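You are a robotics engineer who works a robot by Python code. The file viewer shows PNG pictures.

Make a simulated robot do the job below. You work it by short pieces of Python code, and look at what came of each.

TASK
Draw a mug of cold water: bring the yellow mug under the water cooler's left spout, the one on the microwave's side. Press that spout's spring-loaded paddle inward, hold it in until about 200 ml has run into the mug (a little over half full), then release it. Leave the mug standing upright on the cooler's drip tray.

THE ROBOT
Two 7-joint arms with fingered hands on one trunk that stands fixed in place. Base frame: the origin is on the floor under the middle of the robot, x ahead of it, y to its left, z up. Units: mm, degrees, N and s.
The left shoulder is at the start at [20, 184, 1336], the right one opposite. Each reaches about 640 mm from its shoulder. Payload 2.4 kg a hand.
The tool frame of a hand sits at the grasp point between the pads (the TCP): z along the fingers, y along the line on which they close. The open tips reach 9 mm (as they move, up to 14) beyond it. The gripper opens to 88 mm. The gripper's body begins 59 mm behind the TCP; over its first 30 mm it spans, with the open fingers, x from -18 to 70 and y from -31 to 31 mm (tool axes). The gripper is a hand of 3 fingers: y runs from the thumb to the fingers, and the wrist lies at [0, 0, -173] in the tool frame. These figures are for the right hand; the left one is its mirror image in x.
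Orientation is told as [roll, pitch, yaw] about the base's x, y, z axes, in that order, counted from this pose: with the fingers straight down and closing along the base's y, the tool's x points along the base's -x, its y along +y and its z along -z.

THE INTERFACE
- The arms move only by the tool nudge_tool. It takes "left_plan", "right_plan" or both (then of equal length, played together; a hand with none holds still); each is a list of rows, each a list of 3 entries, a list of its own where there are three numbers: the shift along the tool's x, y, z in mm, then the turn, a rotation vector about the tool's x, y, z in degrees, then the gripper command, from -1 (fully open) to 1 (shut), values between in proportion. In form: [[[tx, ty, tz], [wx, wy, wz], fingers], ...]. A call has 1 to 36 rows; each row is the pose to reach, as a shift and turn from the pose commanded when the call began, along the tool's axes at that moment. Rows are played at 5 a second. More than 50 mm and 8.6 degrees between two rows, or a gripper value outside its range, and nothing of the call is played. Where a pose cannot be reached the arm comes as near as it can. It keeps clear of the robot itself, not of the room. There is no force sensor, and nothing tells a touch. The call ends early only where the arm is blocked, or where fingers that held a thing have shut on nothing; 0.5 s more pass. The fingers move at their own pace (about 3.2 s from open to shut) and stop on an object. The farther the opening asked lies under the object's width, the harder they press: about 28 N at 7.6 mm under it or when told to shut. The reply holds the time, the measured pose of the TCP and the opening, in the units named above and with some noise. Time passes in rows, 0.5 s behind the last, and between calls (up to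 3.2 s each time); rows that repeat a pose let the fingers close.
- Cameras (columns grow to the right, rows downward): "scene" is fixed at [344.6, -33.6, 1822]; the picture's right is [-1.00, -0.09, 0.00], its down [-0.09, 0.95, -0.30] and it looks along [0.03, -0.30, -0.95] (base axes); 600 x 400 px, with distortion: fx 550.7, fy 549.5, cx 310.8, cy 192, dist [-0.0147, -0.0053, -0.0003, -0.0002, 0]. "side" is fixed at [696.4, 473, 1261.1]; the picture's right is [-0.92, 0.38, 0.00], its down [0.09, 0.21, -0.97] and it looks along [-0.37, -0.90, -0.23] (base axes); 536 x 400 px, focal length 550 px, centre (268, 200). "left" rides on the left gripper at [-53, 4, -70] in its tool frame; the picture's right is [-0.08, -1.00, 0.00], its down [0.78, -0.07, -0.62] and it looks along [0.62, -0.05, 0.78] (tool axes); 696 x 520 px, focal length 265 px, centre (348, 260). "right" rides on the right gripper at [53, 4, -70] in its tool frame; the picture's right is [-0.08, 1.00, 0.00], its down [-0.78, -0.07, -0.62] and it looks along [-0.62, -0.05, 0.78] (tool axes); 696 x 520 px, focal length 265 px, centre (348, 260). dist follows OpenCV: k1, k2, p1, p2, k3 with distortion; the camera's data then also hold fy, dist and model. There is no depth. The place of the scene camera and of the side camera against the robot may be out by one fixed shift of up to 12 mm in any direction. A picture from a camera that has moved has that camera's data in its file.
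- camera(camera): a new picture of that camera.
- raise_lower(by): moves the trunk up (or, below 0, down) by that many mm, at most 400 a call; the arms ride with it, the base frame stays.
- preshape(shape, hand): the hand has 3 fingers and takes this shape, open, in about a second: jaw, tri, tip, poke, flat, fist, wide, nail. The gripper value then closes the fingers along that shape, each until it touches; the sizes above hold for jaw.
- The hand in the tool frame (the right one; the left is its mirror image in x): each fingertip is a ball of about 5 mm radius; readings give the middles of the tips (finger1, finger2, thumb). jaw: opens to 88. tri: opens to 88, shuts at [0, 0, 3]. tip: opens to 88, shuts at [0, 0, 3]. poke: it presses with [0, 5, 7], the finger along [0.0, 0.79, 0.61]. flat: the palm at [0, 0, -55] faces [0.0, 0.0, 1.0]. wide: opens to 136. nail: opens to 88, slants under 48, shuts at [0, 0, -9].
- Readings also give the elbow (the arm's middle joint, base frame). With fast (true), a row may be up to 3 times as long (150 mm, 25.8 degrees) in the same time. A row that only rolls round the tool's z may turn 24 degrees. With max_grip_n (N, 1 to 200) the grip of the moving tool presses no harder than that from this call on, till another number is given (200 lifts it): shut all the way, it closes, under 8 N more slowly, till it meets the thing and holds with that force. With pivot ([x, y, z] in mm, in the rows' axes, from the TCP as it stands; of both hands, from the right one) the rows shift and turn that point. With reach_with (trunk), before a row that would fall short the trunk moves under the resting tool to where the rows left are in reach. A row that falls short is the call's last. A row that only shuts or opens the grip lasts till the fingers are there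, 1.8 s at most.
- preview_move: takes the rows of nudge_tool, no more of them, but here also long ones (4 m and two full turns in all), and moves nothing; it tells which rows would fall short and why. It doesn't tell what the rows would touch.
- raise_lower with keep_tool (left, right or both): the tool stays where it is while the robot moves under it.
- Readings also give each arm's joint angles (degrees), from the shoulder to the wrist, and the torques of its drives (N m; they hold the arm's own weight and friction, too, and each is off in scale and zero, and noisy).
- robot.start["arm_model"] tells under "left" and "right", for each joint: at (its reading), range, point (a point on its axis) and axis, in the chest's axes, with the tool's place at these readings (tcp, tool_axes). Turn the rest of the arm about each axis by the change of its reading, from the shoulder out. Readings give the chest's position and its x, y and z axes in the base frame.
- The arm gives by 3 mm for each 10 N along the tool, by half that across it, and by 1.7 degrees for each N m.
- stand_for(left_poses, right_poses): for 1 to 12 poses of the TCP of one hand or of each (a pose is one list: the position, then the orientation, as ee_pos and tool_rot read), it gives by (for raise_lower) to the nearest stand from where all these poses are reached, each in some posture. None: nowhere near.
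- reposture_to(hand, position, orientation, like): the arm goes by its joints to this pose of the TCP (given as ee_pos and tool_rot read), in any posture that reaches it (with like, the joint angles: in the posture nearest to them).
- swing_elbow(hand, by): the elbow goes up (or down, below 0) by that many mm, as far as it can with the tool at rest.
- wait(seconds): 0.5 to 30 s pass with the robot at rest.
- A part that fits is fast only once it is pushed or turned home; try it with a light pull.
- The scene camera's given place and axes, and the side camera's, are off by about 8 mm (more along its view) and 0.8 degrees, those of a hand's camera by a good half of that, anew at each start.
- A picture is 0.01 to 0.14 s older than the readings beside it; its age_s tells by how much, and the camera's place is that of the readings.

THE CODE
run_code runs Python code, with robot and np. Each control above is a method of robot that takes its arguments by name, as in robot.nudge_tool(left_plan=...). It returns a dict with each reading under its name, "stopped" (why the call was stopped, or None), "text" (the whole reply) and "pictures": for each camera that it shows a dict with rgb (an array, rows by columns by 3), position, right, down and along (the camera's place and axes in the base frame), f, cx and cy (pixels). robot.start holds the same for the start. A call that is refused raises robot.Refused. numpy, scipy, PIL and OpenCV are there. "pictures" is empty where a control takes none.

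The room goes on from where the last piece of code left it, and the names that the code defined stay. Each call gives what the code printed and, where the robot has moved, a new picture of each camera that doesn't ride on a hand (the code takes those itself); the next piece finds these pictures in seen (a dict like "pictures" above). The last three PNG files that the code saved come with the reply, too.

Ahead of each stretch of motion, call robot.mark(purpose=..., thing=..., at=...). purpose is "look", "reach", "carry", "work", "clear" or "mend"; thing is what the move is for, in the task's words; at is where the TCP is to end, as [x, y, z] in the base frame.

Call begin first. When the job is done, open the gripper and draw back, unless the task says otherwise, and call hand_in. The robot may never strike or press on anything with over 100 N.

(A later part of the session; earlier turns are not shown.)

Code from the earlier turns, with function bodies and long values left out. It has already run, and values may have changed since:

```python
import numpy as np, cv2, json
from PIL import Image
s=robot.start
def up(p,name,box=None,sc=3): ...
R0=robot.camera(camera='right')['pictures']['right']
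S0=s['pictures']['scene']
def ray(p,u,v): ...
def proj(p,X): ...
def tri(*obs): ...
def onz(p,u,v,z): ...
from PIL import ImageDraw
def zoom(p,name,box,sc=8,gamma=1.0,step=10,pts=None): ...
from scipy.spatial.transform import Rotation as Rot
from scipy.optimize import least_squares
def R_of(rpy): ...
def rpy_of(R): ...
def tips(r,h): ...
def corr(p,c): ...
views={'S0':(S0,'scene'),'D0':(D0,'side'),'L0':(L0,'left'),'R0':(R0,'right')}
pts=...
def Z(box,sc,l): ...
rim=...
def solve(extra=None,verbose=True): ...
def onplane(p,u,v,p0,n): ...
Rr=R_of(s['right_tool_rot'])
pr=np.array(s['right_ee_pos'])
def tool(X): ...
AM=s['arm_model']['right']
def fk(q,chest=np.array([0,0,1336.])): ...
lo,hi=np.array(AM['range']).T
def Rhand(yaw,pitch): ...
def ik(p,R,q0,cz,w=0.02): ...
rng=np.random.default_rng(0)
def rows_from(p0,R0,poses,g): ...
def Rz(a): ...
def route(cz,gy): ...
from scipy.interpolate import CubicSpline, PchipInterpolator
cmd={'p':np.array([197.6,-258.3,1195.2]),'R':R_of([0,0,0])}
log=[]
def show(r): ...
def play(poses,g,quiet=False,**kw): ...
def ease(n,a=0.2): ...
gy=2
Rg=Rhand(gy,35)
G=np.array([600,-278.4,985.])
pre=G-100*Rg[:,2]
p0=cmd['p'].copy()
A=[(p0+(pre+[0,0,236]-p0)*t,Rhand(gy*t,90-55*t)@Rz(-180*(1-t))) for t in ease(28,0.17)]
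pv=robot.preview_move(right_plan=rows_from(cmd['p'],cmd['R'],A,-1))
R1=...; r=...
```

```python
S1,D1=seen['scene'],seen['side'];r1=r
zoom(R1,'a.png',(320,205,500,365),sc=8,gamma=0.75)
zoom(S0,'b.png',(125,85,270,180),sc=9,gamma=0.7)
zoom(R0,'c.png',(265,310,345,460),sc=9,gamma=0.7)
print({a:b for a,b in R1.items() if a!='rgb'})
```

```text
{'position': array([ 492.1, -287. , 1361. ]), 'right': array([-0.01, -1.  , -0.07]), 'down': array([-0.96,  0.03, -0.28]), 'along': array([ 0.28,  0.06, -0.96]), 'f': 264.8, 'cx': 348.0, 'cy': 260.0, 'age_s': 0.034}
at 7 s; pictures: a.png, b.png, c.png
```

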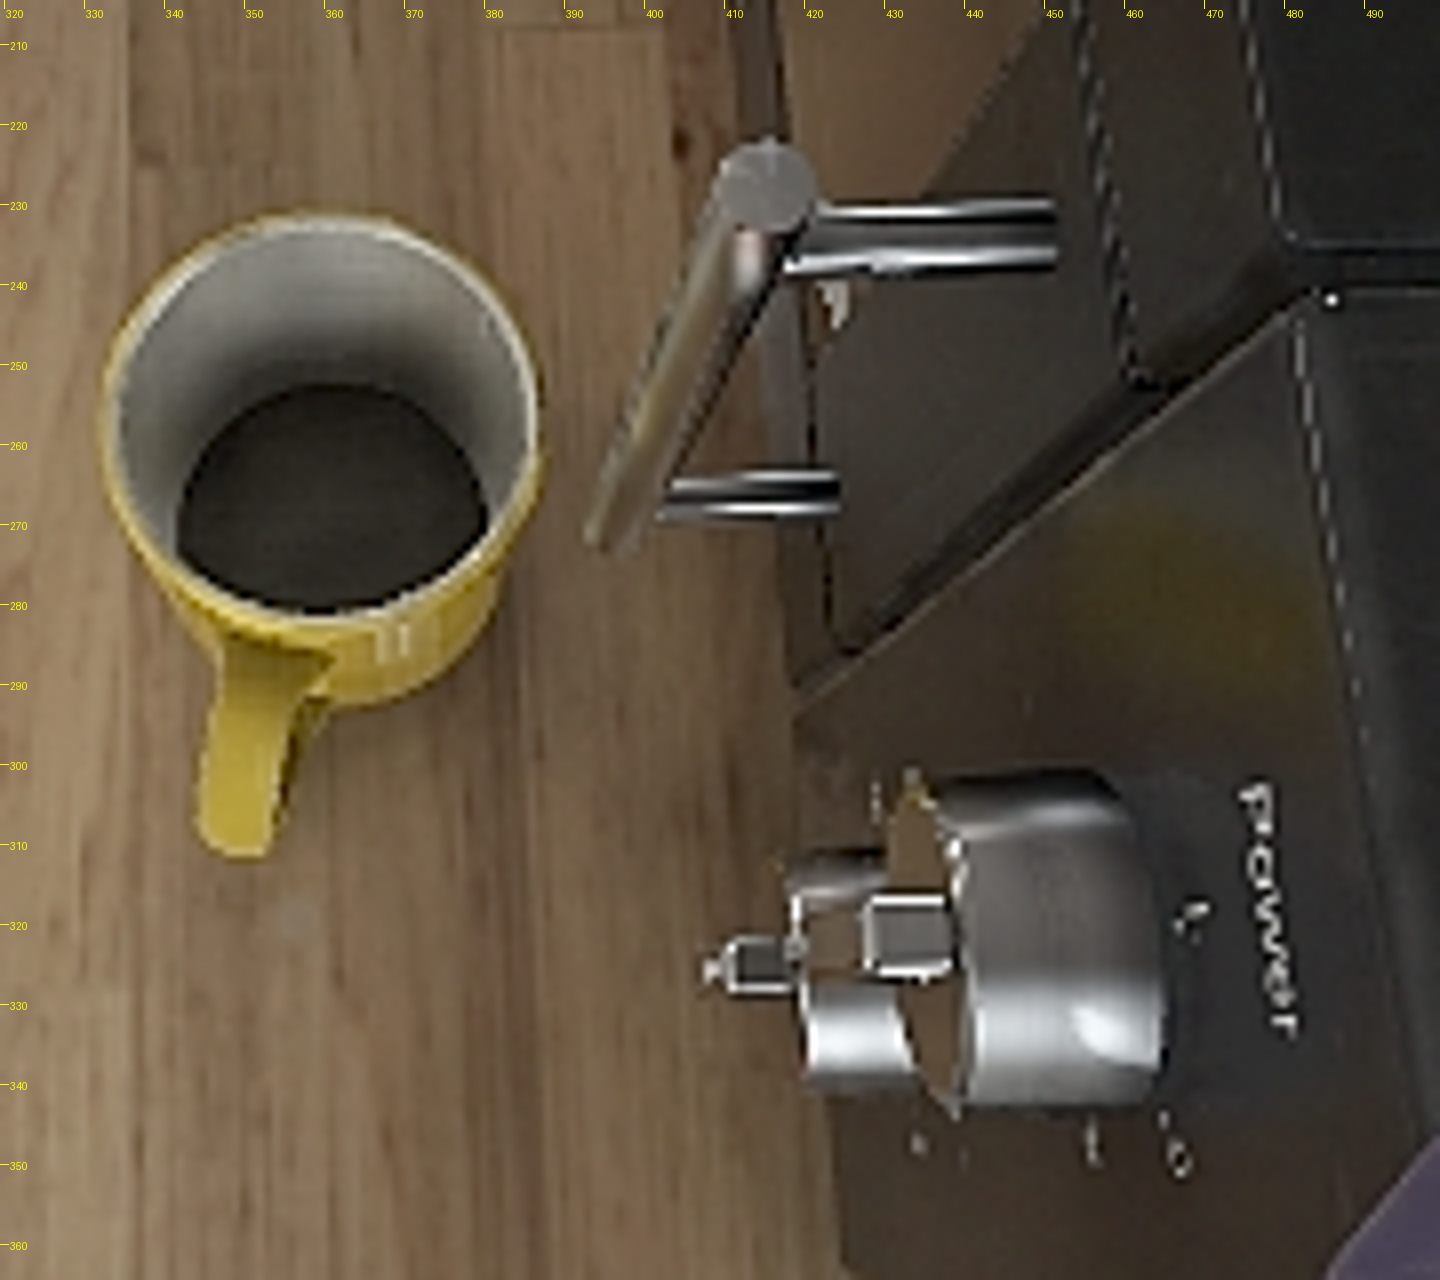

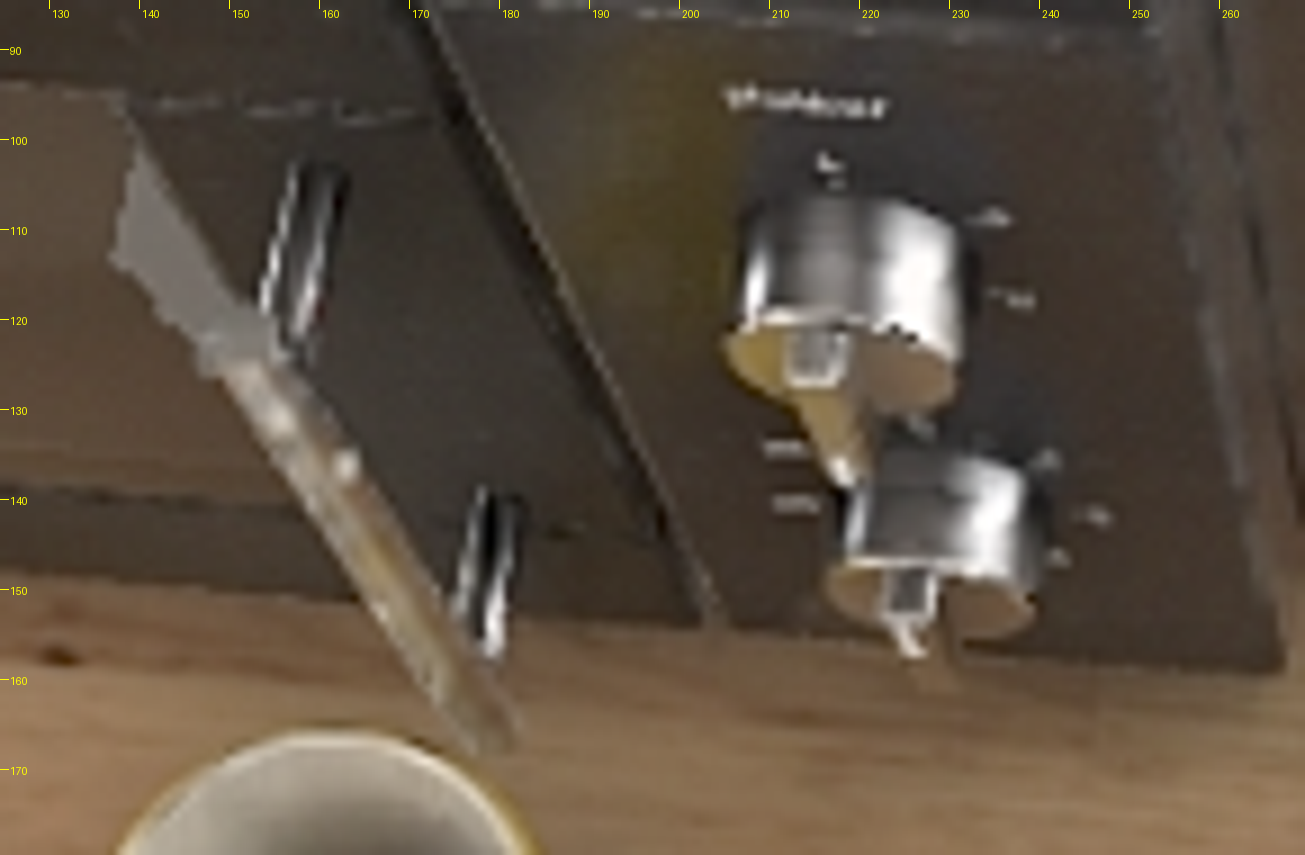

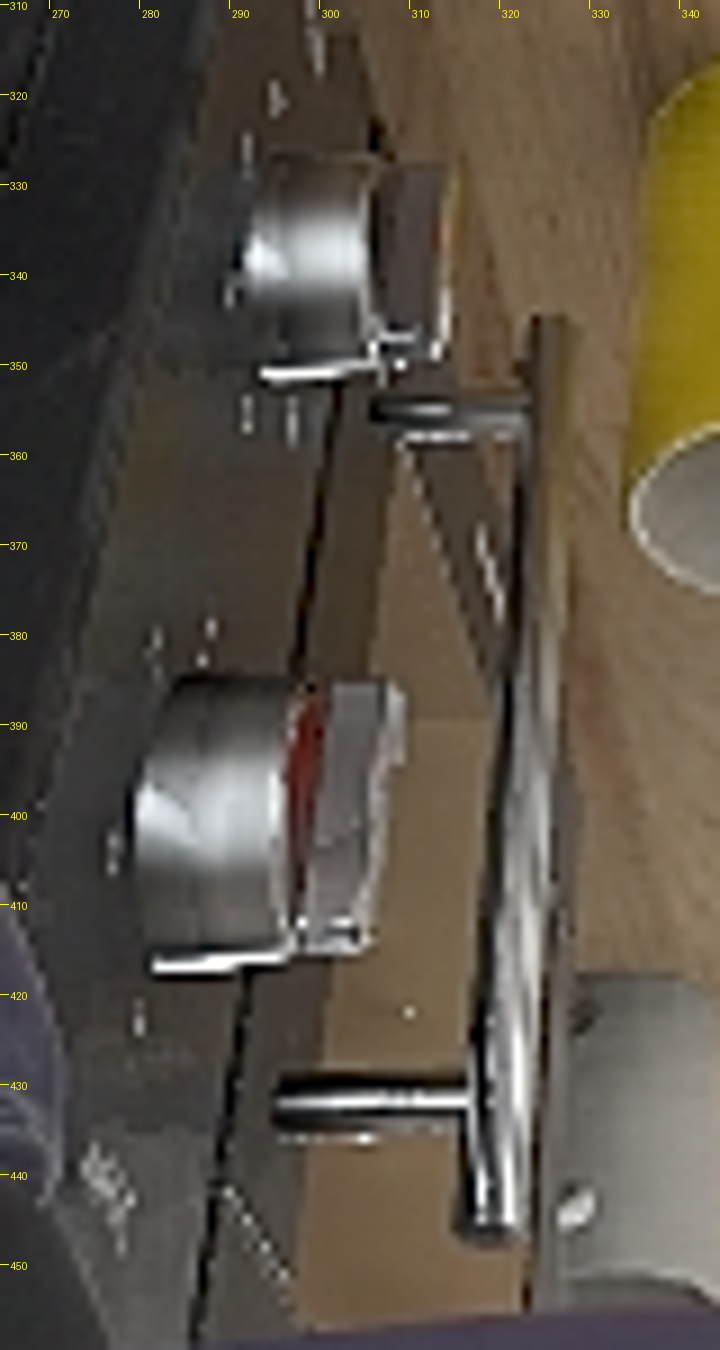

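```python
views['R1']=(R1,'right')
zR1=lambda x,y:Z((320,205),8,[(x,y)])[0]; zS=lambda x,y:Z((125,85),9,[(x,y)])[0]; zR0=lambda x,y:Z((265,310),9,[(x,y)])[0]; zD=lambda x,y:Z((70,110),5,[(x,y)])[0]
pts['ctop']['R1']=(284.8,395.5)
pts['knobU']=dict(R1=zR1(908,936),S0=zS(815,358),R0=zR0(337,935),D0=zD(520,237))
pts['knobL']=dict(R1=zR1(760,966),S0=zS(910,594),R0=zR0(408,348),D0=zD(537,541))
pts['barTop']=dict(R1=zR1(766,188),R0=zR0(488,1232),D0=zD(244,214))
pts['barBot']=dict(R1=zR1(612,530),R0=zR0(552,322),S0=zS(493,732))
pts['knot']=dict(R1=zR1(681,143),S0=zS(60,656))
pts['postU']=dict(R1=zR1(1056,233),S0=zS(322,166),R0=zR0(275,1108))
rim['R1']=Z((320,205),8,[(320,211),(200,246),(125,325),(99,415),(125,520),(205,605),(320,636),(430,607),(510,535),(544,425),(515,310),(435,238)])
C,V,P,mug=solve()
# inner floor
fl=Z((320,205),8,[(177,520),(196,455),(250,403),(330,382),(410,402),(465,455),(488,520)])
for z in (912,916,920,924,928):
    print(z,[round(np.linalg.norm(onz(V['R1'],*uv,z)[:2]-mug[:2]),1) for uv in fl],[round(np.linalg.norm(onz(V['S0'],*uv,z)[:2]-mug[:2]),1) for uv in Z((120,150),10,[(620,382),(545,369),(450,390),(370,460),(335,550)])])
h=onz(V['R1'],*zR1(235,850),980);print(h,np.degrees(np.arctan2(*(h-mug[:3])[1::-1])))
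```

```text
{'scene': array([-1.28,  1.93,  1.85,  0.85,  0.05, -0.11]), 'side': array([ 3.6 ,  6.49, -2.98, -0.22,  0.16,  0.16]), 'left': array([-2.32,  2.86,  1.68, -0.64, -0.09, -0.07]), 'right': array([ 0.06, -3.64, -6.36, -0.3 , -0.12,  0.06])}
mug [ 603.01 -281.29 1005.32   39.54   36.86] [1.4  0.6  1.72 0.31 0.9 ]
ctop [ 404.86 -152.34  909.39] sd [0.77 0.93 1.92] [0.4, 2.0, 0.2, 0.3, 0.6]
cbot [ 404.54 -152.    870.8 ] sd [0.95 1.17 2.18] [0.6, 0.4, 0.4]
foot [ 401.68 -192.38    0.21] sd [2.93 3.38 2.01] [0.3, 0.4, 0.8]
tA [ 196.1  -301.79   -0.07] sd [2.8  3.56 1.99] [0.3, 0.3, 0.4]
tB [ -95.08 -436.16   -0.06] sd [3.71 4.34 2.  ] [0.2, 0.3]
tC [ 485.62 -169.91   -0.02] sd [2.89 3.59 2.  ] [0.2, 0.2]
D [ 219.93 -421.38  934.83] sd [0.93 1.58 2.12] [0.1, 0.2, 0.2, 0.0]
mw [ 452.12 -377.03  925.24] sd [1.23 1.25 2.23] [0.3, 0.6, 0.3]
pbl [ 244.9  -497.63  763.52] sd [2.2 5.  4.5] [0.5, 0.3]
pbr [ 221.91 -499.18  762.04] sd [2.34 4.98 4.52] [0.0, 0.0]
pwl [ 134.39 -499.05  763.72] sd [3.22 5.53 4.85] [0.1, 0.1]
pwr [ 110.87 -498.98  763.11] sd [3.47 5.67 4.94] [0.1, 0.1]
spout [ 231.77 -474.26  812.09] sd [2.14 4.59 4.06] [0.2, 0.1]
trayBR [  58.62 -523.77  674.32] sd [4.44 6.7  6.05] [0.4, 0.3]
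trayFL [ 296.97 -412.55  676.95] sd [1.21 2.08 3.39] [0.3, 0.8, 0.1, 0.5]
trayFR [  64.6  -413.18  677.02] sd [3.79 4.97 5.25] [0.0, 0.0]
knobU [ 505.8  -346.74 1122.18] sd [1.21 0.72 1.44] [0.5, 0.4, 0.2, 0.4]
knobL [ 505.6  -347.11 1025.51] sd [1.15 0.76 1.81] [0.2, 0.0, 0.2, 0.4]
barTop [ 589.71 -336.12 1135.36] sd [1.64 0.85 1.49] [0.2, 0.3, 0.2]
barBot [ 590.26 -336.6   965.53] sd [1.74 0.97 2.75] [0.3, 0.3, 0.1]
knot [ 694.18 -364.32  910.93] sd [ 4.79  2.93 10.7 ] [0.1, 0.1]
postU [ 590.19 -374.95 1116.16] sd [1.7  0.97 1.8 ] [0.1, 0.2, 0.1]
[('D0', [0.9, 0.6]), ('D0', [-0.3, -0.2]), ('D0', [0.4, -0.1]), ('D0', [0.2, -0.5]), ('D0', [0.7, -0.2]), ('D0', [0.1, 0.0]), ('S0', [0.0, -0.4]), ('S0', [-1.1, 0.3]), ('S0', [0.4, 3.9]), ('L0', [0.4, 0.6]), ('L0', [0.2, -1.0])]
912 [np.float64(34.6), np.float64(35.9), np.float64(36.3), np.float64(36.1), np.float64(35.8), np.float64(35.1), np.float64(34.6)] [np.float64(35.3), np.float64(36.1), np.float64(37.2), np.float64(36.9), np.float64(36.2)]
916 [np.float64(34.2), np.float64(35.1), np.float64(35.1), np.float64(34.8), np.float64(34.7), np.float64(34.3), np.float64(34.3)] [np.float64(34.4), np.float64(34.7), np.float64(35.5), np.float64(35.3), np.float64(35.0)]
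920 [np.float64(33.7), np.float64(34.2), np.float64(33.9), np.float64(33.5), np.float64(33.6), np.float64(33.6), np.float64(34.0)] [np.float64(33.5), np.float64(33.3), np.float64(33.8), np.float64(33.6), np.float64(33.7)]
924 [np.float64(33.3), np.float64(33.3), np.float64(32.8), np.float64(32.3), np.float64(32.6), np.float64(32.9), np.float64(33.7)] [np.float64(32.7), np.float64(32.0), np.float64(32.0), np.float64(32.0), np.float64(32.5)]
928 [np.float64(32.9), np.float64(32.5), np.float64(31.6), np.float64(31.0), np.float64(31.5), np.float64(32.3), np.float64(33.5)] [np.float64(31.9), np.float64(30.7), np.float64(30.3), np.float64(30.3), np.float64(31.4)]
[ 529.23 -263.16  980.  ] 166.19678266548866
at 7 s; pictures: none, as the robot has not moved
```

```python
def camtool(p,r):
    R=R_of(r['right_tool_rot']);t=np.array(r['right_ee_pos']);q=dict(p)
    q['position']=(np.array(p['position'])-t)@R
    for k in('right','down','along'): q[k]=np.array(p[k])@R
    return q
for p,rr in((R0,s),(R1,r1)):
    q=camtool(p,rr);print(q['position'],q['right'].round(4).tolist(),q['down'].round(4).tolist(),q['along'].round(4).tolist())
T0=camtool(V['R0'],s);T1=camtool(V['R1'],r1);print(T0['position'],T1['position'])
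def sph(T,c,rad):
    d=np.array(c)-T['position'];d/=np.linalg.norm(d);a=np.cross(d,[0,1,0]);a/=np.linalg.norm(a);b=np.cross(d,a)
    th=np.linspace(0,2*np.pi,24);return proj(T,np.array(c)+rad*(np.outer(np.cos(th),a)+np.outer(np.sin(th),b)))
zoom(R0,'a.png',(150,190,570,520),sc=3,gamma=.7,step=20,pts=np.vstack([sph(T0,c,5.5) for c in [[8,49,3],[-8,49,3],[0,-50,3]]]))
zoom(R1,'b.png',(70,220,660,520),sc=3,gamma=.7,step=20,pts=np.vstack([sph(T1,c,5.5) for c in r1['right_fingertips']]))
for T,l in((T0,[(398,567,7),(392,668,8),(1014,488,14.5),(1032,600,15.5)]),(T1,[(254,633,7),(303,720,8),(1197,537,14.5),(1131,643,15.5)])):
    print([onplane(T,u/2,v/2,[x,0,0],[1,0,0]) for u,v,x in l])
Dc=corr(D1,C['side']);Sc=corr(S1,C['scene'])
im1=Image.fromarray((255*(D1['rgb']/255.)**.7).astype(np.uint8)).crop((150,0,290,70)).resize((1400,700),Image.BICUBIC)
im2=Image.fromarray((255*(S1['rgb']/255.)**.6).astype(np.uint8)).crop((150,35,350,190)).resize((1400,1085),Image.BICUBIC)
im=Image.new('RGB',(1400,1785));im.paste(im1,(0,0));im.paste(im2,(0,700));d=ImageDraw.Draw(im)
for X in tips(r1,'right'):
    x,y=(proj(Dc,X)[0]-[150,0])*10;d.ellipse([x-3,y-3,x+3,y+3],fill='red')
    x,y=(proj(Sc,X)[0]-[150,35])*7+[0,700];d.ellipse([x-3,y-3,x+3,y+3],fill='red')
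im.save('c.png')
```

```text
[ 52.71   3.81 -69.6 ] [-0.0844, 0.9964, 0.0015] [-0.7817, -0.0652, -0.6202] [-0.6178, -0.0535, 0.7844]
[ 52.42   5.49 -70.53] [-0.084, 0.9965, -0.0001] [-0.7799, -0.0658, -0.6224] [-0.6202, -0.0522, 0.7827]
[ 59.47   4.45 -72.33] [ 59.19   6.12 -73.24]
[array([  7.  , -46.4 , -13.14]), array([  8.  , -37.67, -32.88]), array([ 14.5 ,  43.65, -13.46]), array([ 15.5 ,  35.8 , -34.22])]
[array([  7.  , -59.33, -26.35]), array([  8.  , -43.01, -40.72]), array([ 14.5 ,  60.3 , -26.74]), array([ 15.5 ,  43.47, -41.56])]
at 7 s; pictures: a.png, b.png, c.png
```

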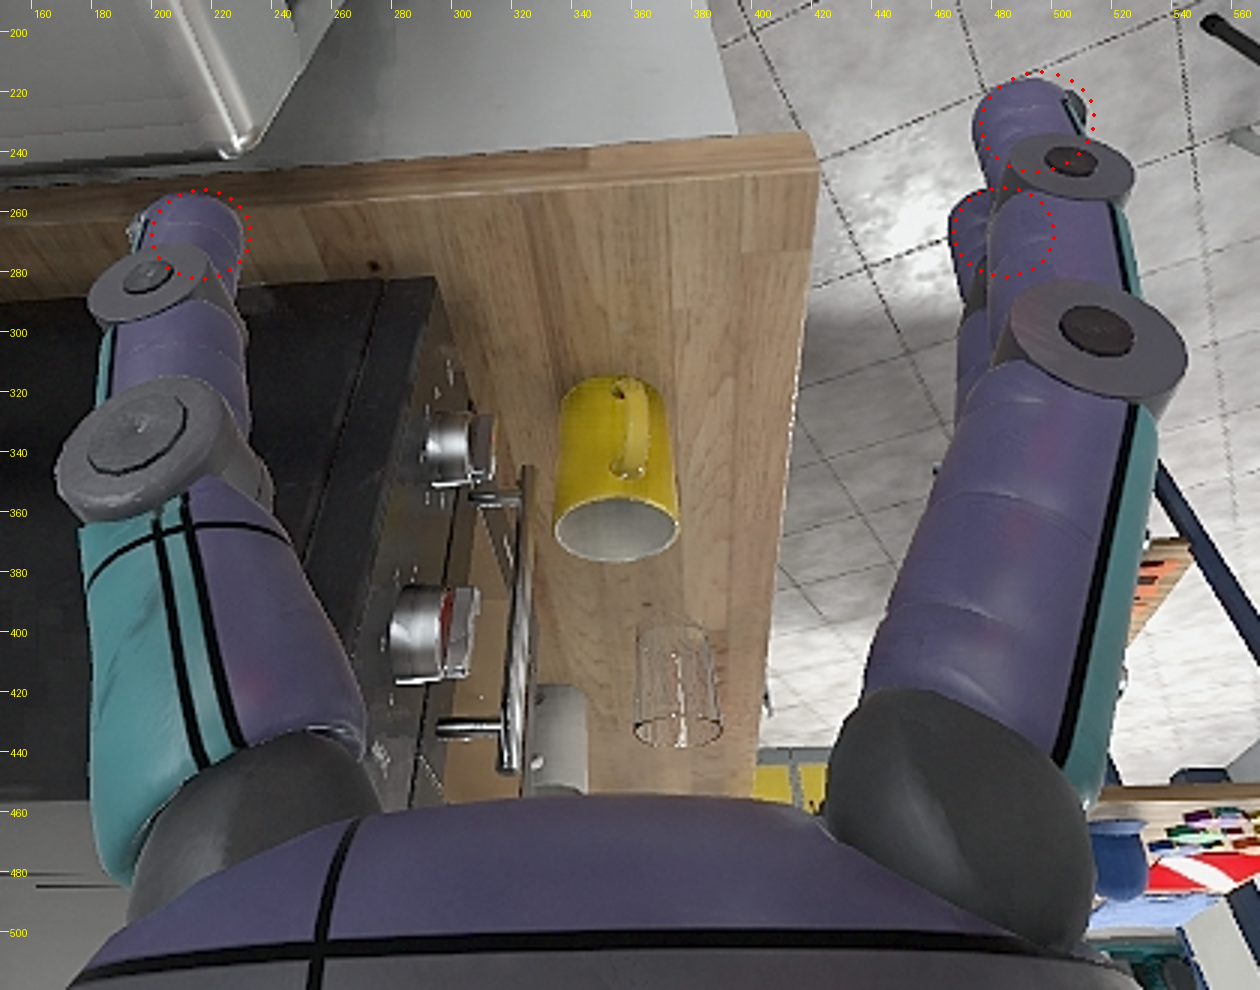

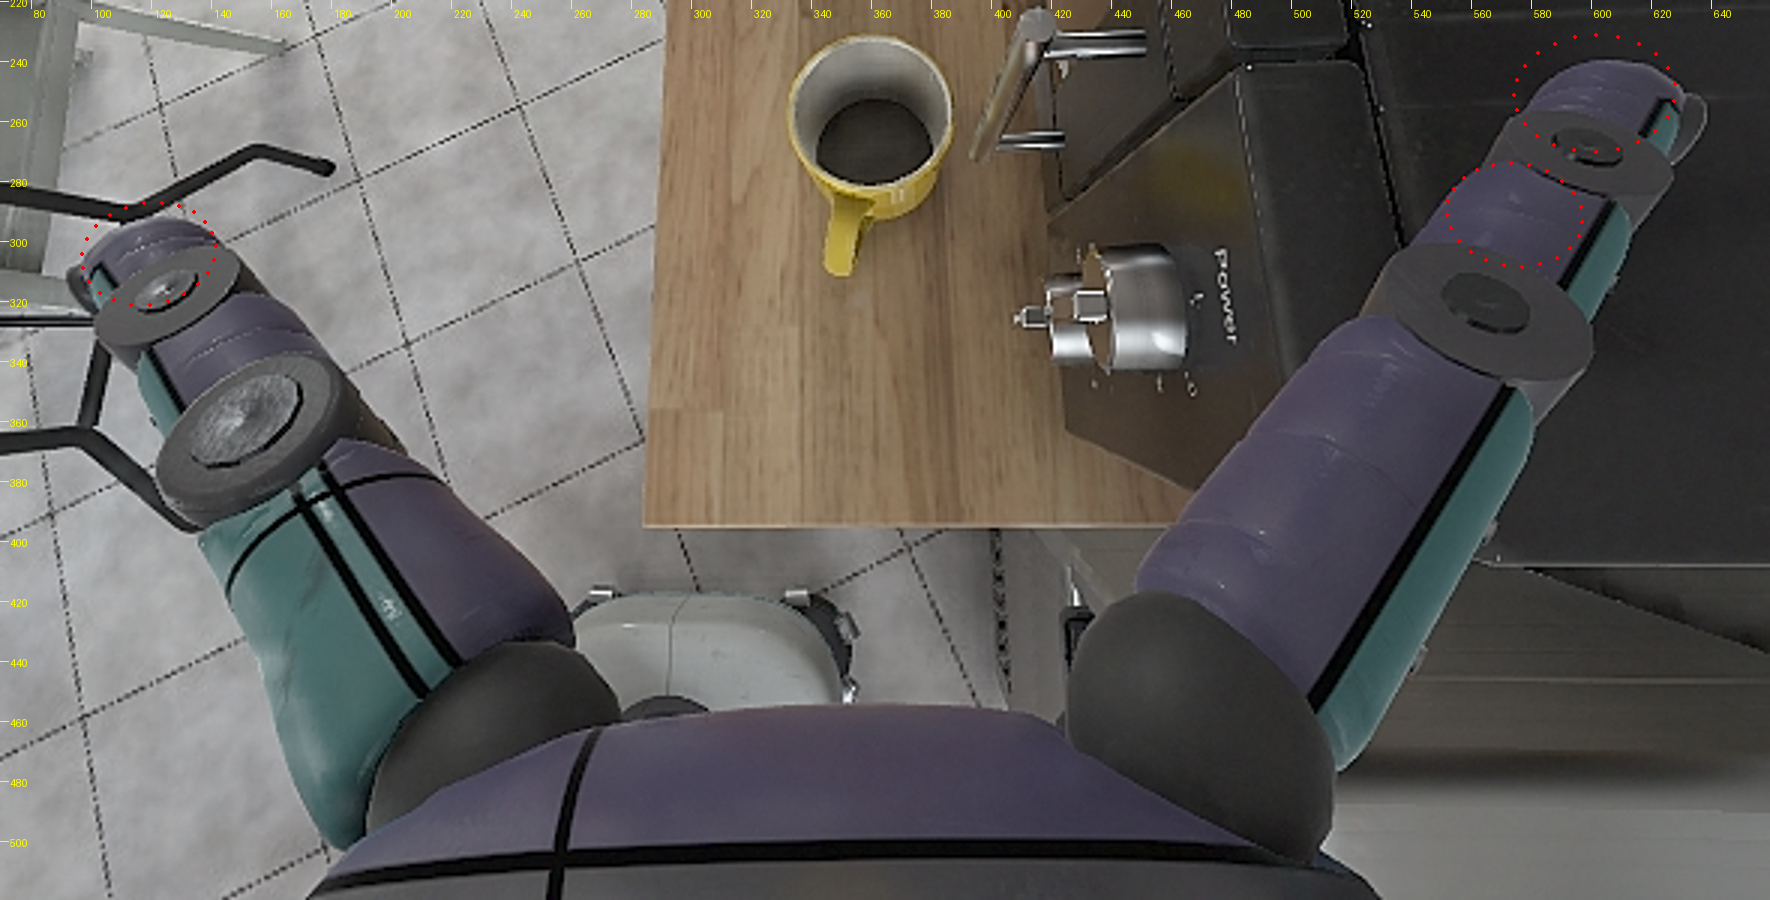

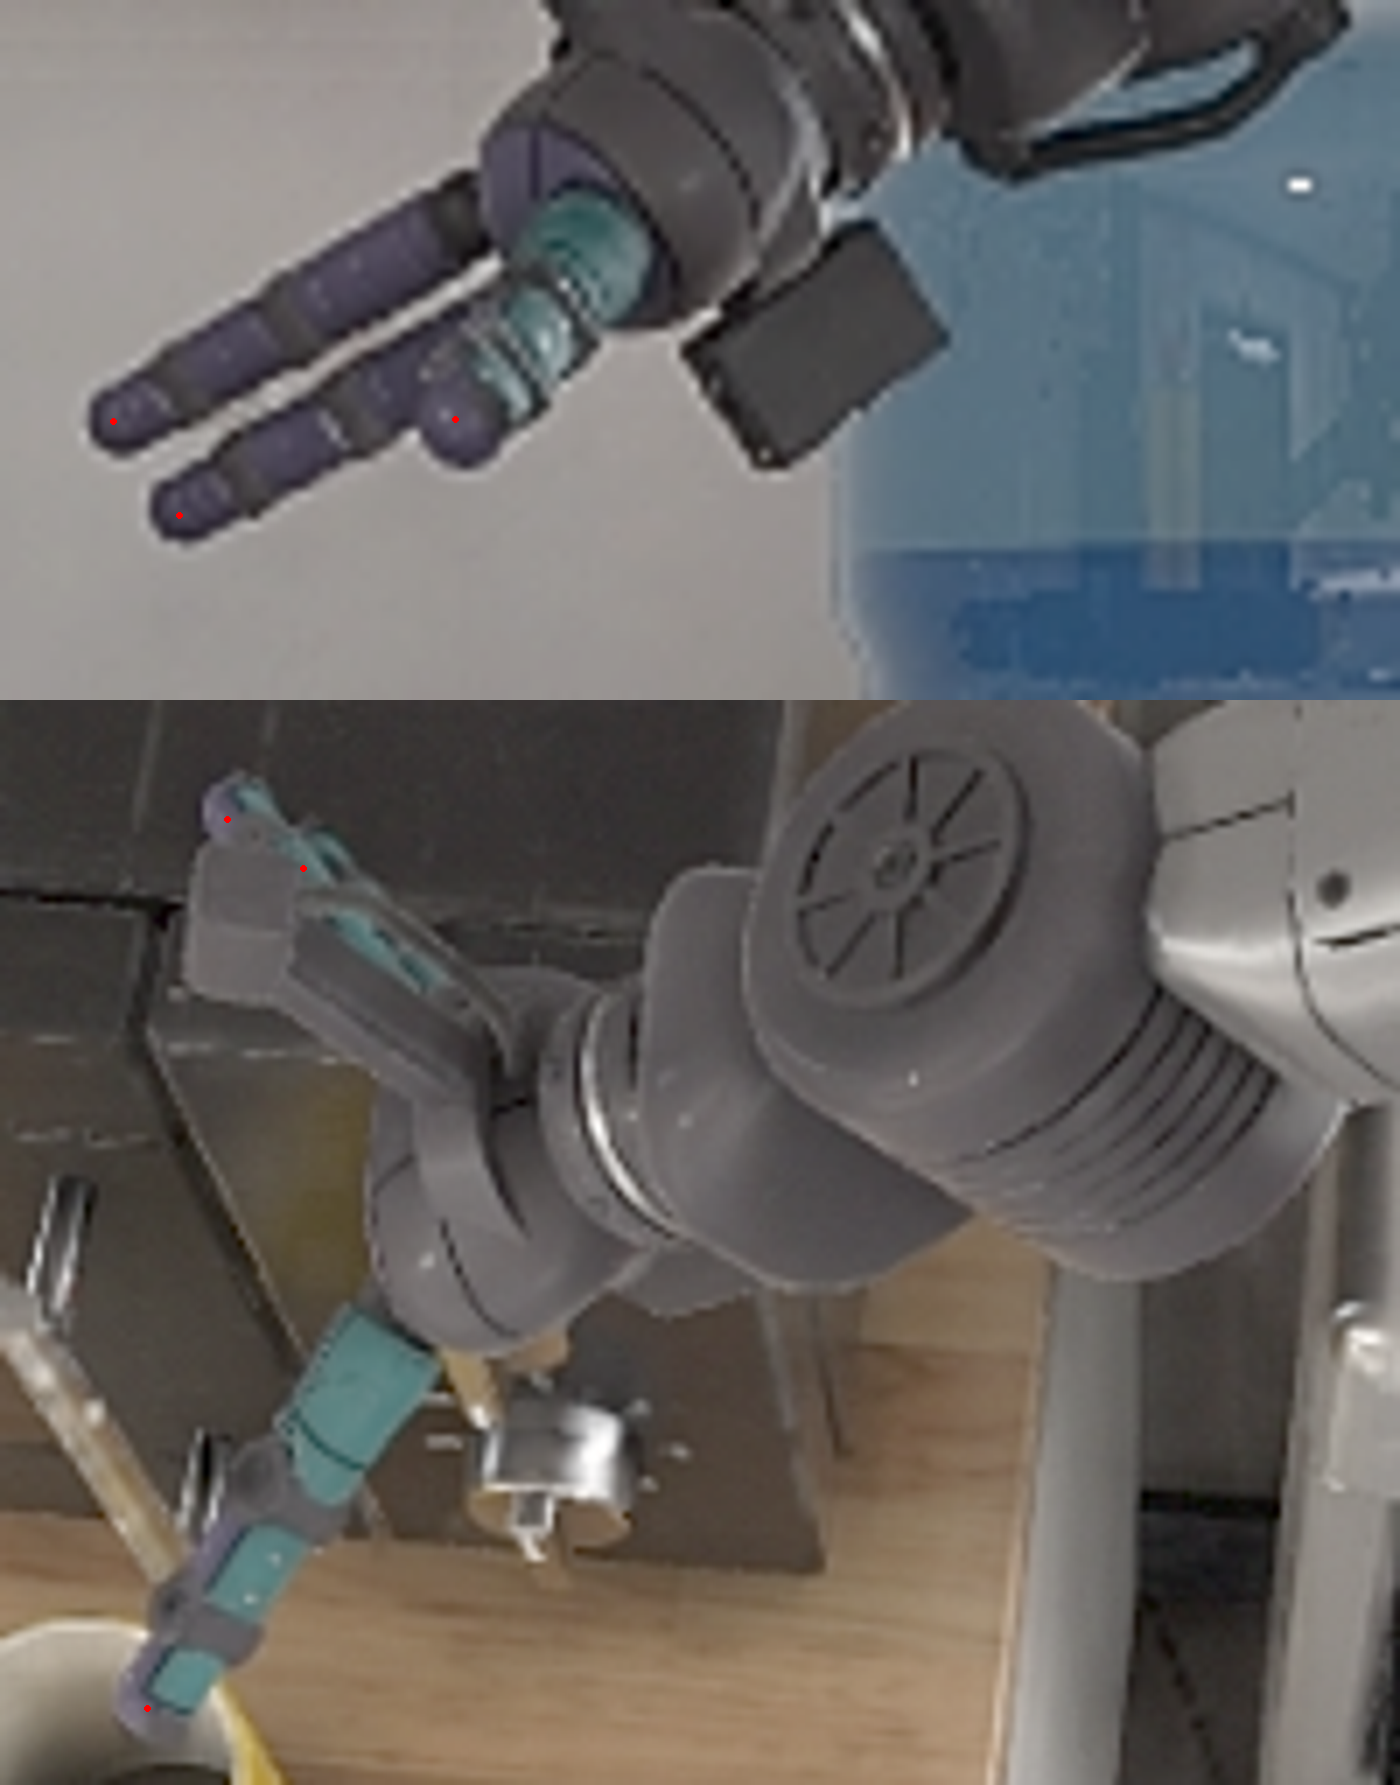

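```python
def seg(a,b,ra,rb,n=8):
    t=np.linspace(0,1,n)[:,None];return np.c_[np.array(a)*(1-t)+np.array(b)*t,ra*(1-t)+rb*t]
def handpts(op):
    k=(op-88)/48
    J=np.array([[15,-55],[37,-33],[45,-13],[49.3,3]])*(1-k)+k*np.array([[15,-55],[43,-41],[60,-26],[73,-13]])
    J[2:,1]+=6*k*(1-k)
    out={}
    for nm,x,sg,rad in(('up',8,1,[7.5,6.5,6,5.3]),('low',-8,1,[7.5,6.5,6,5.3]),('th',0,-1,[9,7.5,6.5,5.8])):
        out[nm]=np.vstack([seg([x,sg*J[i,0],J[i,1]],[x,sg*J[i+1,0],J[i+1,1]],rad[i],rad[i+1]) for i in range(3)])
    th=np.linspace(0,2*np.pi,40)
    out['palm']=np.vstack([np.c_[a*np.cos(th),b*np.sin(th),np.full(40,z),np.zeros(40)] for a,b,z in((17,22,-55),(18,26,-59),(18,26,-70))])
    out['box']=np.array([[x,y,-70,0] for x in(-20,-28,-36,-44) for y in(-7,0,7)])
    return out
hc=np.array([(40,-17),(52,-12.8),(63,-16.5),(70,-25),(72,-36),(68,-49),(60,-62),(50,-73),(39,-80)])
hc=CubicSpline(np.arange(9),hc)(np.linspace(0,8,60))
bar=np.array([590,-336.3])
def clear(p,R,op,m=None,ha=166):
    m=mug if m is None else m
    hd=np.array([np.cos(np.radians(ha)),np.sin(np.radians(ha)),0]);H=m[:3]+np.outer(hc[:,0],hd)+np.outer(hc[:,1],[0,0,1])
    o={}
    for nm,a in handpts(op).items():
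        X=p+a[:,:3]@R.T;rad=a[:,3]
        o[nm+'-handle']=(np.linalg.norm(X[:,None]-H[None],axis=2).min(1)-rad-6.3).min()
        rr=np.linalg.norm(X[:,:2]-m[:2],axis=1)
        if nm in('up','low','th'): o[nm+'-mug']=(np.hypot(rr-38,np.maximum(0,X[:,2]-m[2]+1.5))-1.5-rad).min()
        if nm=='up': o['bar']=(np.linalg.norm(X[:,:2]-bar,axis=1)-rad-5.8).min()
    return {k:round(float(v),1) for k,v in o.items()}
def gpose(yaw,pitch,d,fw):
    R=Rhand(yaw,pitch);f=np.array([np.cos(np.radians(yaw)),np.sin(np.radians(yaw)),0])
    return mug[:3]+f*fw+[0,0,-d],R
for yaw,pitch,d,fw in [(-34,32,16,-4),(-33,34,17,-4),(-35,30,15,-4),(-37,28,14,-4),(-32,35,18,-4),(-34,33,18,-4)]:
    p,R=gpose(yaw,pitch,d,fw);w=p-173*R[:,2]
    print(yaw,pitch,d,fw,'reach',np.linalg.norm(w[:2]-[19.7,-184.2]).round(1),'wz',w[2].round());print('   ',clear(p,R,96));print('   ',clear(p,R,80))
cz=1080;o=np.array([0,0,1336-cz])
for a in [(-34,32,16,-4),(-34,33,18,-4),(-35,33,18,-4),(-36,33,18,-4)]:
    p,R=gpose(*a)
    print(a,robot.preview_move(right_plan=rows_from(cmd['p'],cmd['R'],[(p-80*R[:,2]+o,R),(p-20*R[:,2]+o,R),(p+o,R)],-1))['text'].split('\n')[0])
```

```text
-34 32 16 -4 reach 458.5 wz 1081.0
    {'up-handle': 16.9, 'up-mug': 2.6, 'bar': 7.7, 'low-handle': 2.8, 'low-mug': 5.8, 'th-handle': 26.0, 'th-mug': 2.8, 'palm-handle': 10.7, 'box-handle': 21.1}
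    {'up-handle': 16.3, 'up-mug': -2.2, 'bar': 6.5, 'low-handle': 2.0, 'low-mug': 0.2, 'th-handle': 26.0, 'th-mug': -1.4, 'palm-handle': 10.7, 'box-handle': 21.1}
-33 34 17 -4 reach 460.0 wz 1085.0
    {'up-handle': 17.6, 'up-mug': 2.2, 'bar': 6.5, 'low-handle': 3.7, 'low-mug': 5.7, 'th-handle': 25.7, 'th-mug': 2.6, 'palm-handle': 10.8, 'box-handle': 20.7}
    {'up-handle': 17.0, 'up-mug': -2.5, 'bar': 5.7, 'low-handle': 2.9, 'low-mug': 0.3, 'th-handle': 25.7, 'th-mug': -1.6, 'palm-handle': 10.8, 'box-handle': 20.7}
-35 30 15 -4 reach 457.4 wz 1077.0
    {'up-handle': 16.1, 'up-mug': 3.0, 'bar': 8.8, 'low-handle': 1.9, 'low-mug': 5.8, 'th-handle': 26.4, 'th-mug': 3.0, 'palm-handle': 10.5, 'box-handle': 21.5}
    {'up-handle': 15.6, 'up-mug': -2.0, 'bar': 7.4, 'low-handle': 1.2, 'low-mug': 0.2, 'th-handle': 26.4, 'th-mug': -1.3, 'palm-handle': 10.5, 'box-handle': 21.5}
-37 28 14 -4 reach 458.1 wz 1073.0
    {'up-handle': 15.2, 'up-mug': 3.3, 'bar': 10.9, 'low-handle': 0.7, 'low-mug': 5.9, 'th-handle': 27.5, 'th-mug': 3.3, 'palm-handle': 10.9, 'box-handle': 22.9}
    {'up-handle': 14.7, 'up-mug': -1.7, 'bar': 8.9, 'low-handle': 0.0, 'low-mug': 0.2, 'th-handle': 27.5, 'th-mug': -1.2, 'palm-handle': 10.9, 'box-handle': 22.9}
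-32 35 18 -4 reach 460.2 wz 1087.0
    {'up-handle': 17.7, 'up-mug': 1.9, 'bar': 5.5, 'low-handle': 3.8, 'low-mug': 5.6, 'th-handle': 24.9, 'th-mug': 2.4, 'palm-handle': 10.3, 'box-handle': 19.9}
    {'up-handle': 17.1, 'up-mug': -2.7, 'bar': 5.0, 'low-handle': 3.2, 'low-mug': 0.3, 'th-handle': 24.9, 'th-mug': -1.7, 'palm-handle': 10.3, 'box-handle': 19.9}
-34 33 18 -4 reach 459.9 wz 1082.0
    {'up-handle': 15.7, 'up-mug': 2.0, 'bar': 7.5, 'low-handle': 1.8, 'low-mug': 5.7, 'th-handle': 25.2, 'th-mug': 2.7, 'palm-handle': 9.6, 'box-handle': 20.8}
    {'up-handle': 15.1, 'up-mug': -2.5, 'bar': 6.4, 'low-handle': 0.9, 'low-mug': 0.3, 'th-handle': 25.2, 'th-mug': -1.5, 'palm-handle': 9.6, 'box-handle': 20.8}
(-34, 32, 16, -4) every row is in reach
(-34, 33, 18, -4) every row is in reach
(-35, 33, 18, -4) every row is in reach
(-36, 33, 18, -4) every row is in reach
at 7 s; pictures: scene, side
```

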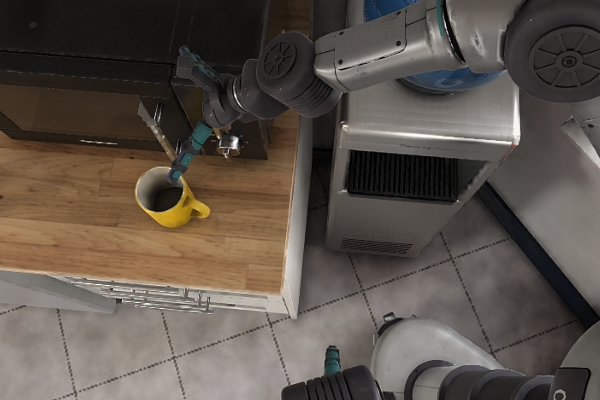

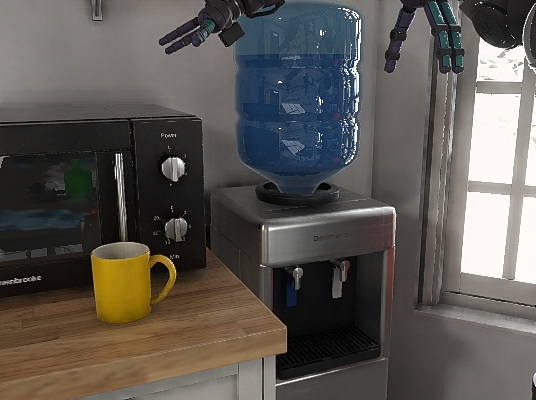

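```python
G,Rg=gpose(-32,35,19,-5);print(G,clear(G,Rg,100))
o=np.array([0,0,248.]);pre=G-75*Rg[:,2]
p0=cmd['p'].copy()
A=[(p0+(pre+o-p0)*t,Rhand(2-34*t,35)) for t in ease(6,0.25)]
pv=robot.preview_move(right_plan=rows_from(cmd['p'],cmd['R'],A+[(G+o,Rg)],-.5));print(pv['text'])
if 'fall short' not in pv['text']:
    robot.mark(purpose='reach',thing='yellow mug',at=G.round().tolist())
    r=play(A,-0.48)
    if not r['stopped']:
        r=robot.raise_lower(by=-248);show(r);cmd['p']=cmd['p']-o;print(cmd['p'])
        r2=robot.camera(camera='right');R2=r2['pictures']['right'];up(R2,'a.png',sc=2);print(r2.keys())
```

```text
[ 598.77 -278.64  986.32] {'up-handle': 16.6, 'up-mug': 3.2, 'bar': 7.4, 'low-handle': 2.9, 'low-mug': 7.1, 'th-handle': 24.3, 'th-mug': 3.8, 'palm-handle': 9.7, 'box-handle': 20.2}
every row is in reach
right fingertips at the last pose, as now bent (base frame): [[555.0, -338.0, 1248.0], [547.0, -333.0, 1235.0], [627.0, -210.0, 1243.0]]
t 8.5 stopped None | pos [547.4, -245.1, 1277.1] rot [0.1, 54.7, 148.0] open 100.6 
 q [127.1, 7.5, 15.4, 68.3, 93.0, 38.6, 2.5] elbow [225.4, -211.8, 1458.0] chest [0.4, -0.9, 1336.2] 
 tq [7.67, -0.73, 0.8, -2.5, -0.07, 0.06, -0.02] tips [[7.9, 54.6, 0.6], [-7.7, 55.4, 0.9], [0.0, -56.8, -0.4]]
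t 12.0 stopped None | pos [547.9, -246.3, 1030.1] rot [0.1, 54.8, 148.1] open 101.1 
 q [127.3, 7.6, 15.5, 68.5, 93.0, 38.6, 2.4] elbow [225.0, -210.3, 1212.8] chest [-0.3, -0.9, 1087.0] 
 tq [7.63, -0.71, 0.37, -2.27, -0.19, -0.08, 0.04] tips [[7.9, 54.6, 0.6], [-7.7, 55.4, 0.9], [0.0, -56.8, -0.4]]
[ 546.67 -246.08 1029.33]
dict_keys(['stopped', 'text', 'taken', 'pictures'])
at 12 s; pictures: scene, side, a.png
```

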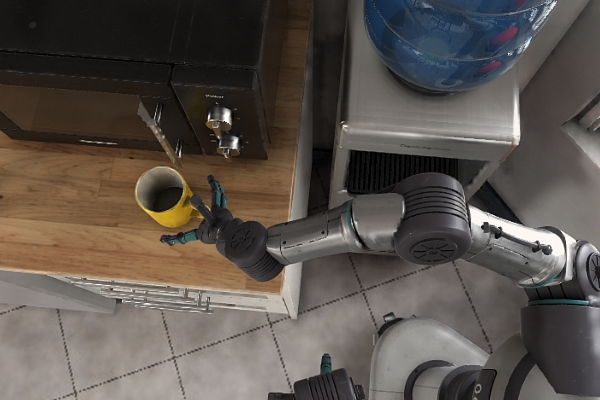

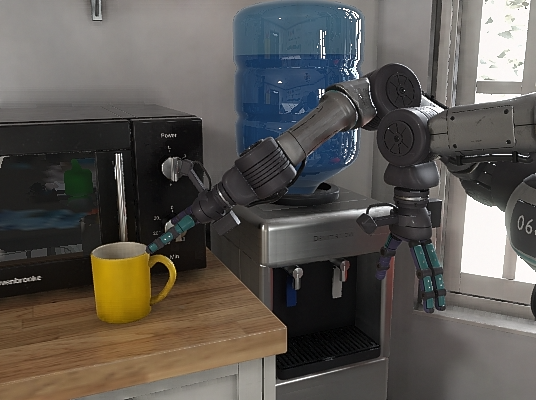

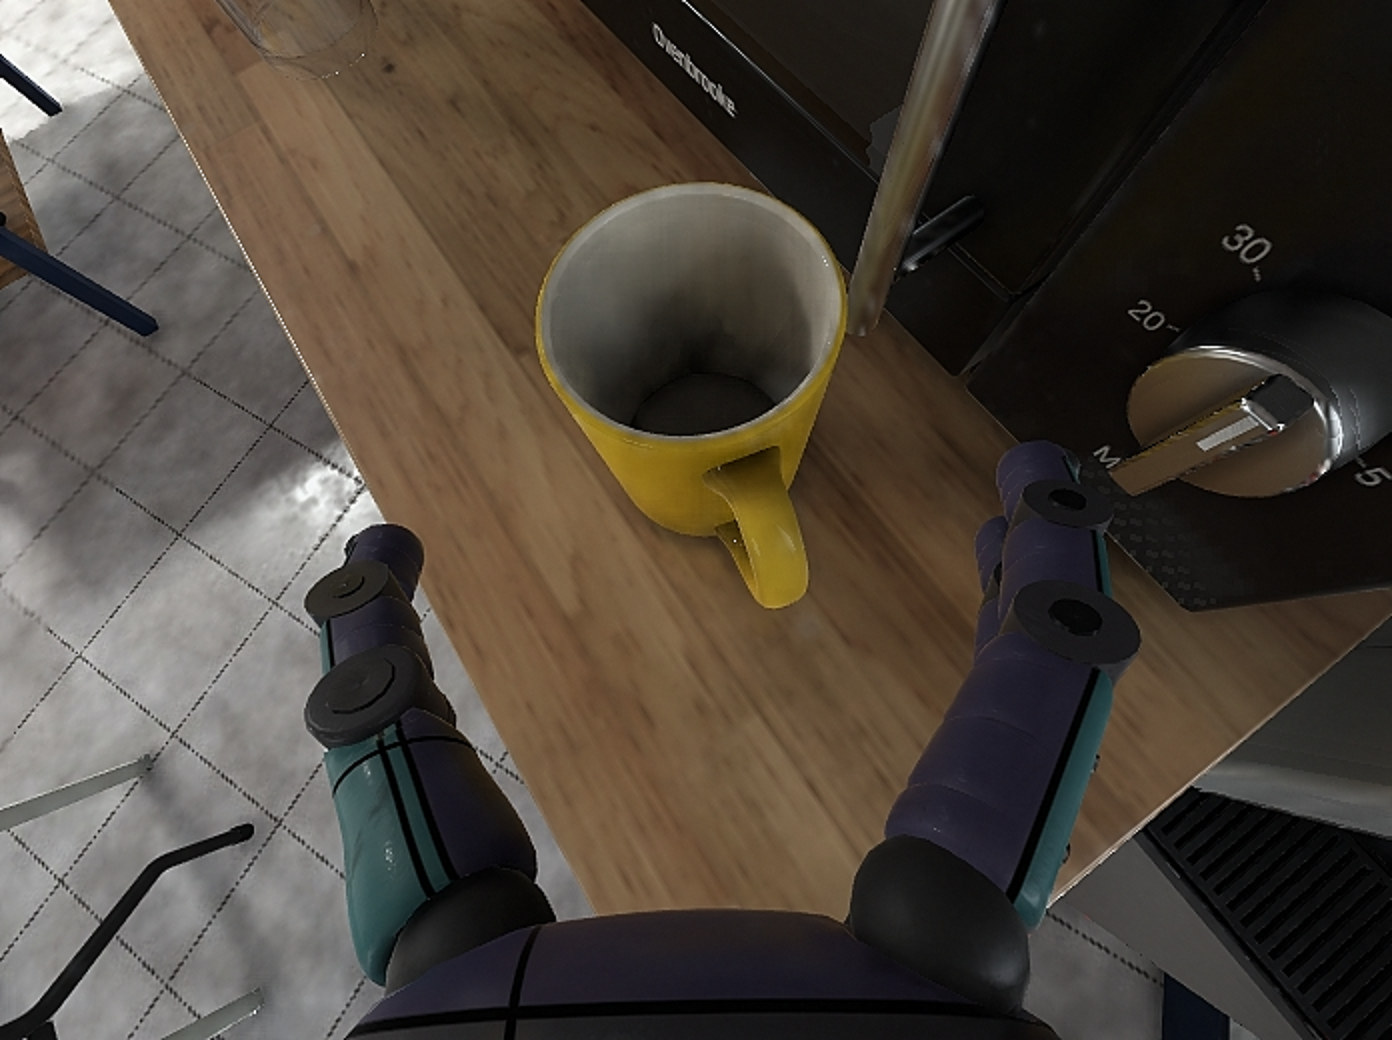

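```python
r2=r
def circ(c,rad,n=60):
    th=np.linspace(0,2*np.pi,n,endpoint=False);return np.array(c)+rad*np.c_[np.cos(th),np.sin(th),0*th]
Q=corr(R2,C['right'])
ov=[proj(Q,circ(mug[:3],mug[3])),proj(Q,circ([*mug[:2],920],33.7,30))]+[proj(Q,circ([*bar,z],5.8,12)) for z in(965,995,1025)]
hd=np.array([np.cos(np.radians(166)),np.sin(np.radians(166)),0]);ov.append(proj(Q,mug[:3]+np.outer(hc[::3,0],hd)+np.outer(hc[::3,1],[0,0,1])))
zoom(R2,'a.png',(250,40,490,320),sc=5,gamma=.7,pts=np.vstack(ov))
print(camtool(R2,r2)['position'],(R2['position']-cmd['p'])@cmd['R'])
print([robot.camera(camera='right')['pictures']['right']['position'] for i in range(2)])
```

```text
[ 51.76   4.93 -68.88] [ 53.29   4.38 -68.19]
[array([ 522.9, -236.4, 1112.1]), array([ 522.9, -236.4, 1112.1])]
at 12 s; pictures: a.png
```

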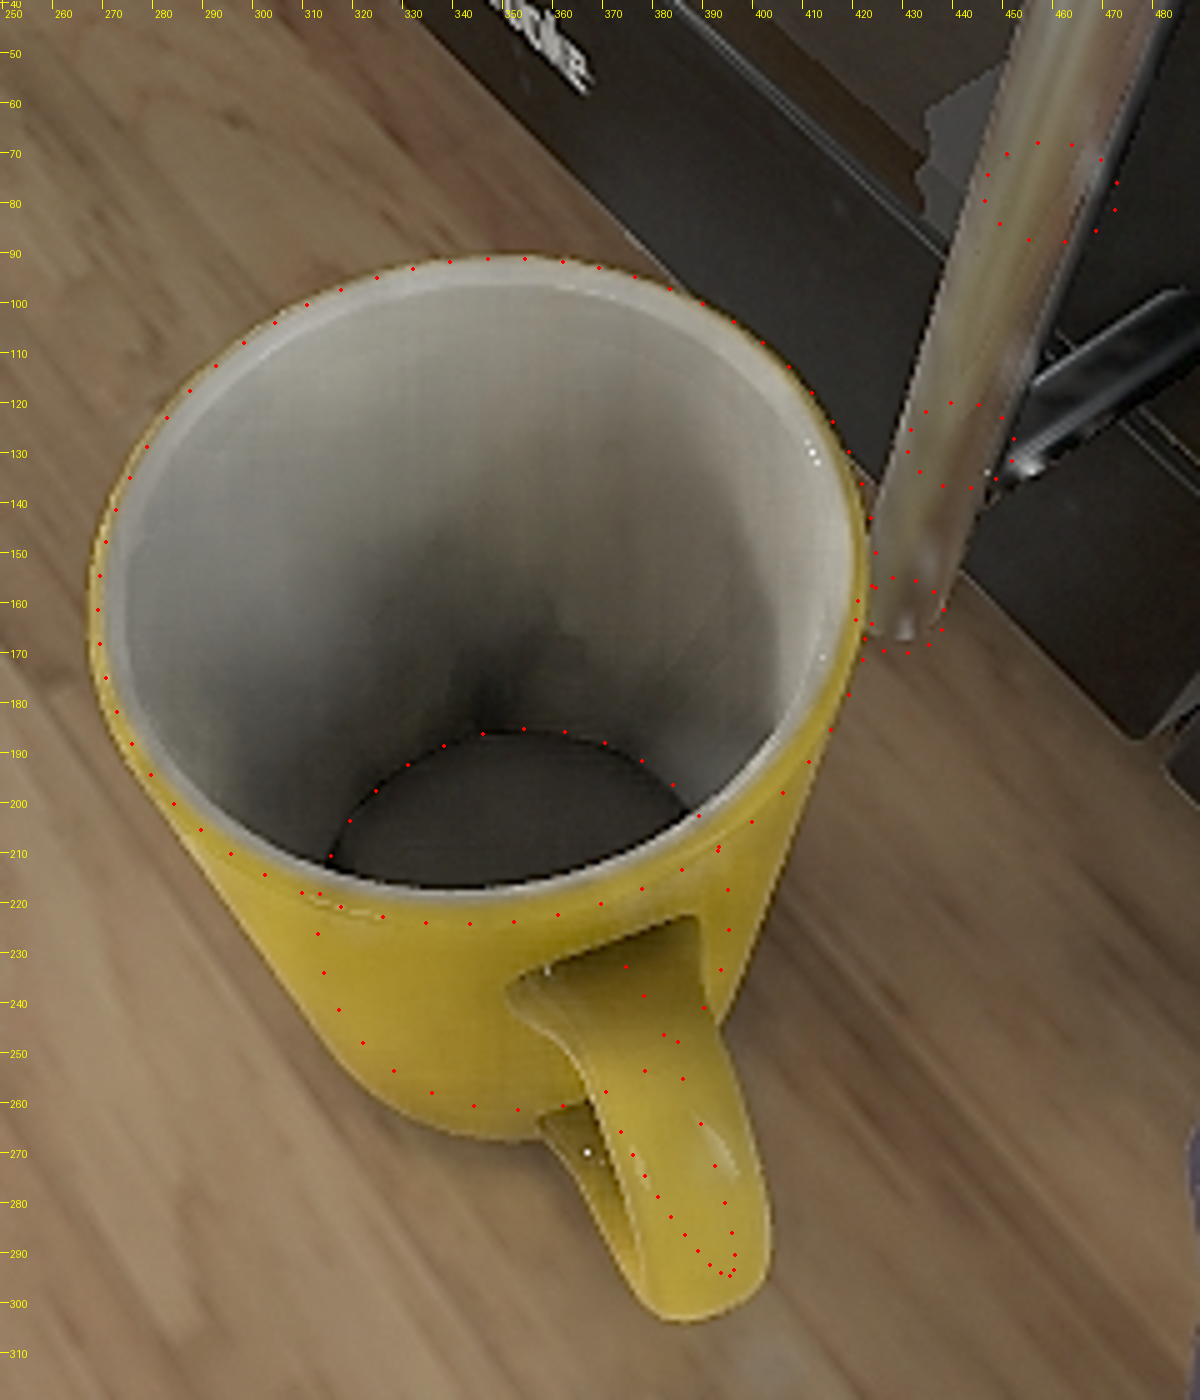

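```python
Gc=G-1.0*Rg[:,2]-0.4*Rg[:,1]
p0=cmd['p'].copy()
A=[(p0+(Gc-p0)*t,Rg) for t in [.1,.3,.52,.72,.86,.95,1]]
pv=robot.preview_move(right_plan=rows_from(cmd['p'],cmd['R'],A,-.48));print(pv['text'])
if 'fall short' not in pv['text']:
    r3=play(A,-0.48)
    R3=robot.camera(camera='right')['pictures']['right']
    Q=corr(R3,C['right'])
    zoom(R3,'a.png',(0,0,696,520),sc=2,gamma=.7,step=50,pts=np.vstack([proj(Q,circ(mug[:3],mug[3])),proj(Q,circ([*mug[:2],920],33.7,30))]+[proj(Q,circ([*bar,z],5.8,12)) for z in(991,)]))
    D3=robot.camera(camera='side')['pictures']['side'];zoom(D3,'b.png',(70,170,230,330),sc=7,gamma=.7)
    S3=robot.camera(camera='scene')['pictures']['scene'];zoom(S3,'c.png',(100,130,240,260),sc=8,gamma=.7)
    print(Gc,(R3['position']-cmd['p'])@cmd['R'])
```

```text
every row is in reach
right fingertips at the last pose, as now bent (base frame): [[574.0, -327.0, 993.0], [566.0, -322.0, 980.0], [628.0, -230.0, 987.0]]
t 13.7 stopped None | pos [600.0, -277.6, 986.1] rot [0.1, 54.7, 148.1] open 101.1 
 q [101.0, 7.9, 26.2, 25.8, 103.9, 39.9, -26.7] elbow [261.5, -207.6, 1114.3] chest [-0.3, -0.8, 1087.1] 
 tq [9.38, -0.43, 0.44, -2.1, -0.12, -0.13, 0.02] tips [[7.9, 54.6, 0.6], [-7.7, 55.4, 0.9], [0.0, -56.8, -0.4]]
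[ 598.29 -277.86  986.89] [ 54.21   3.63 -68.7 ]
at 14 s; pictures: scene, side, a.png, b.png, c.png
```

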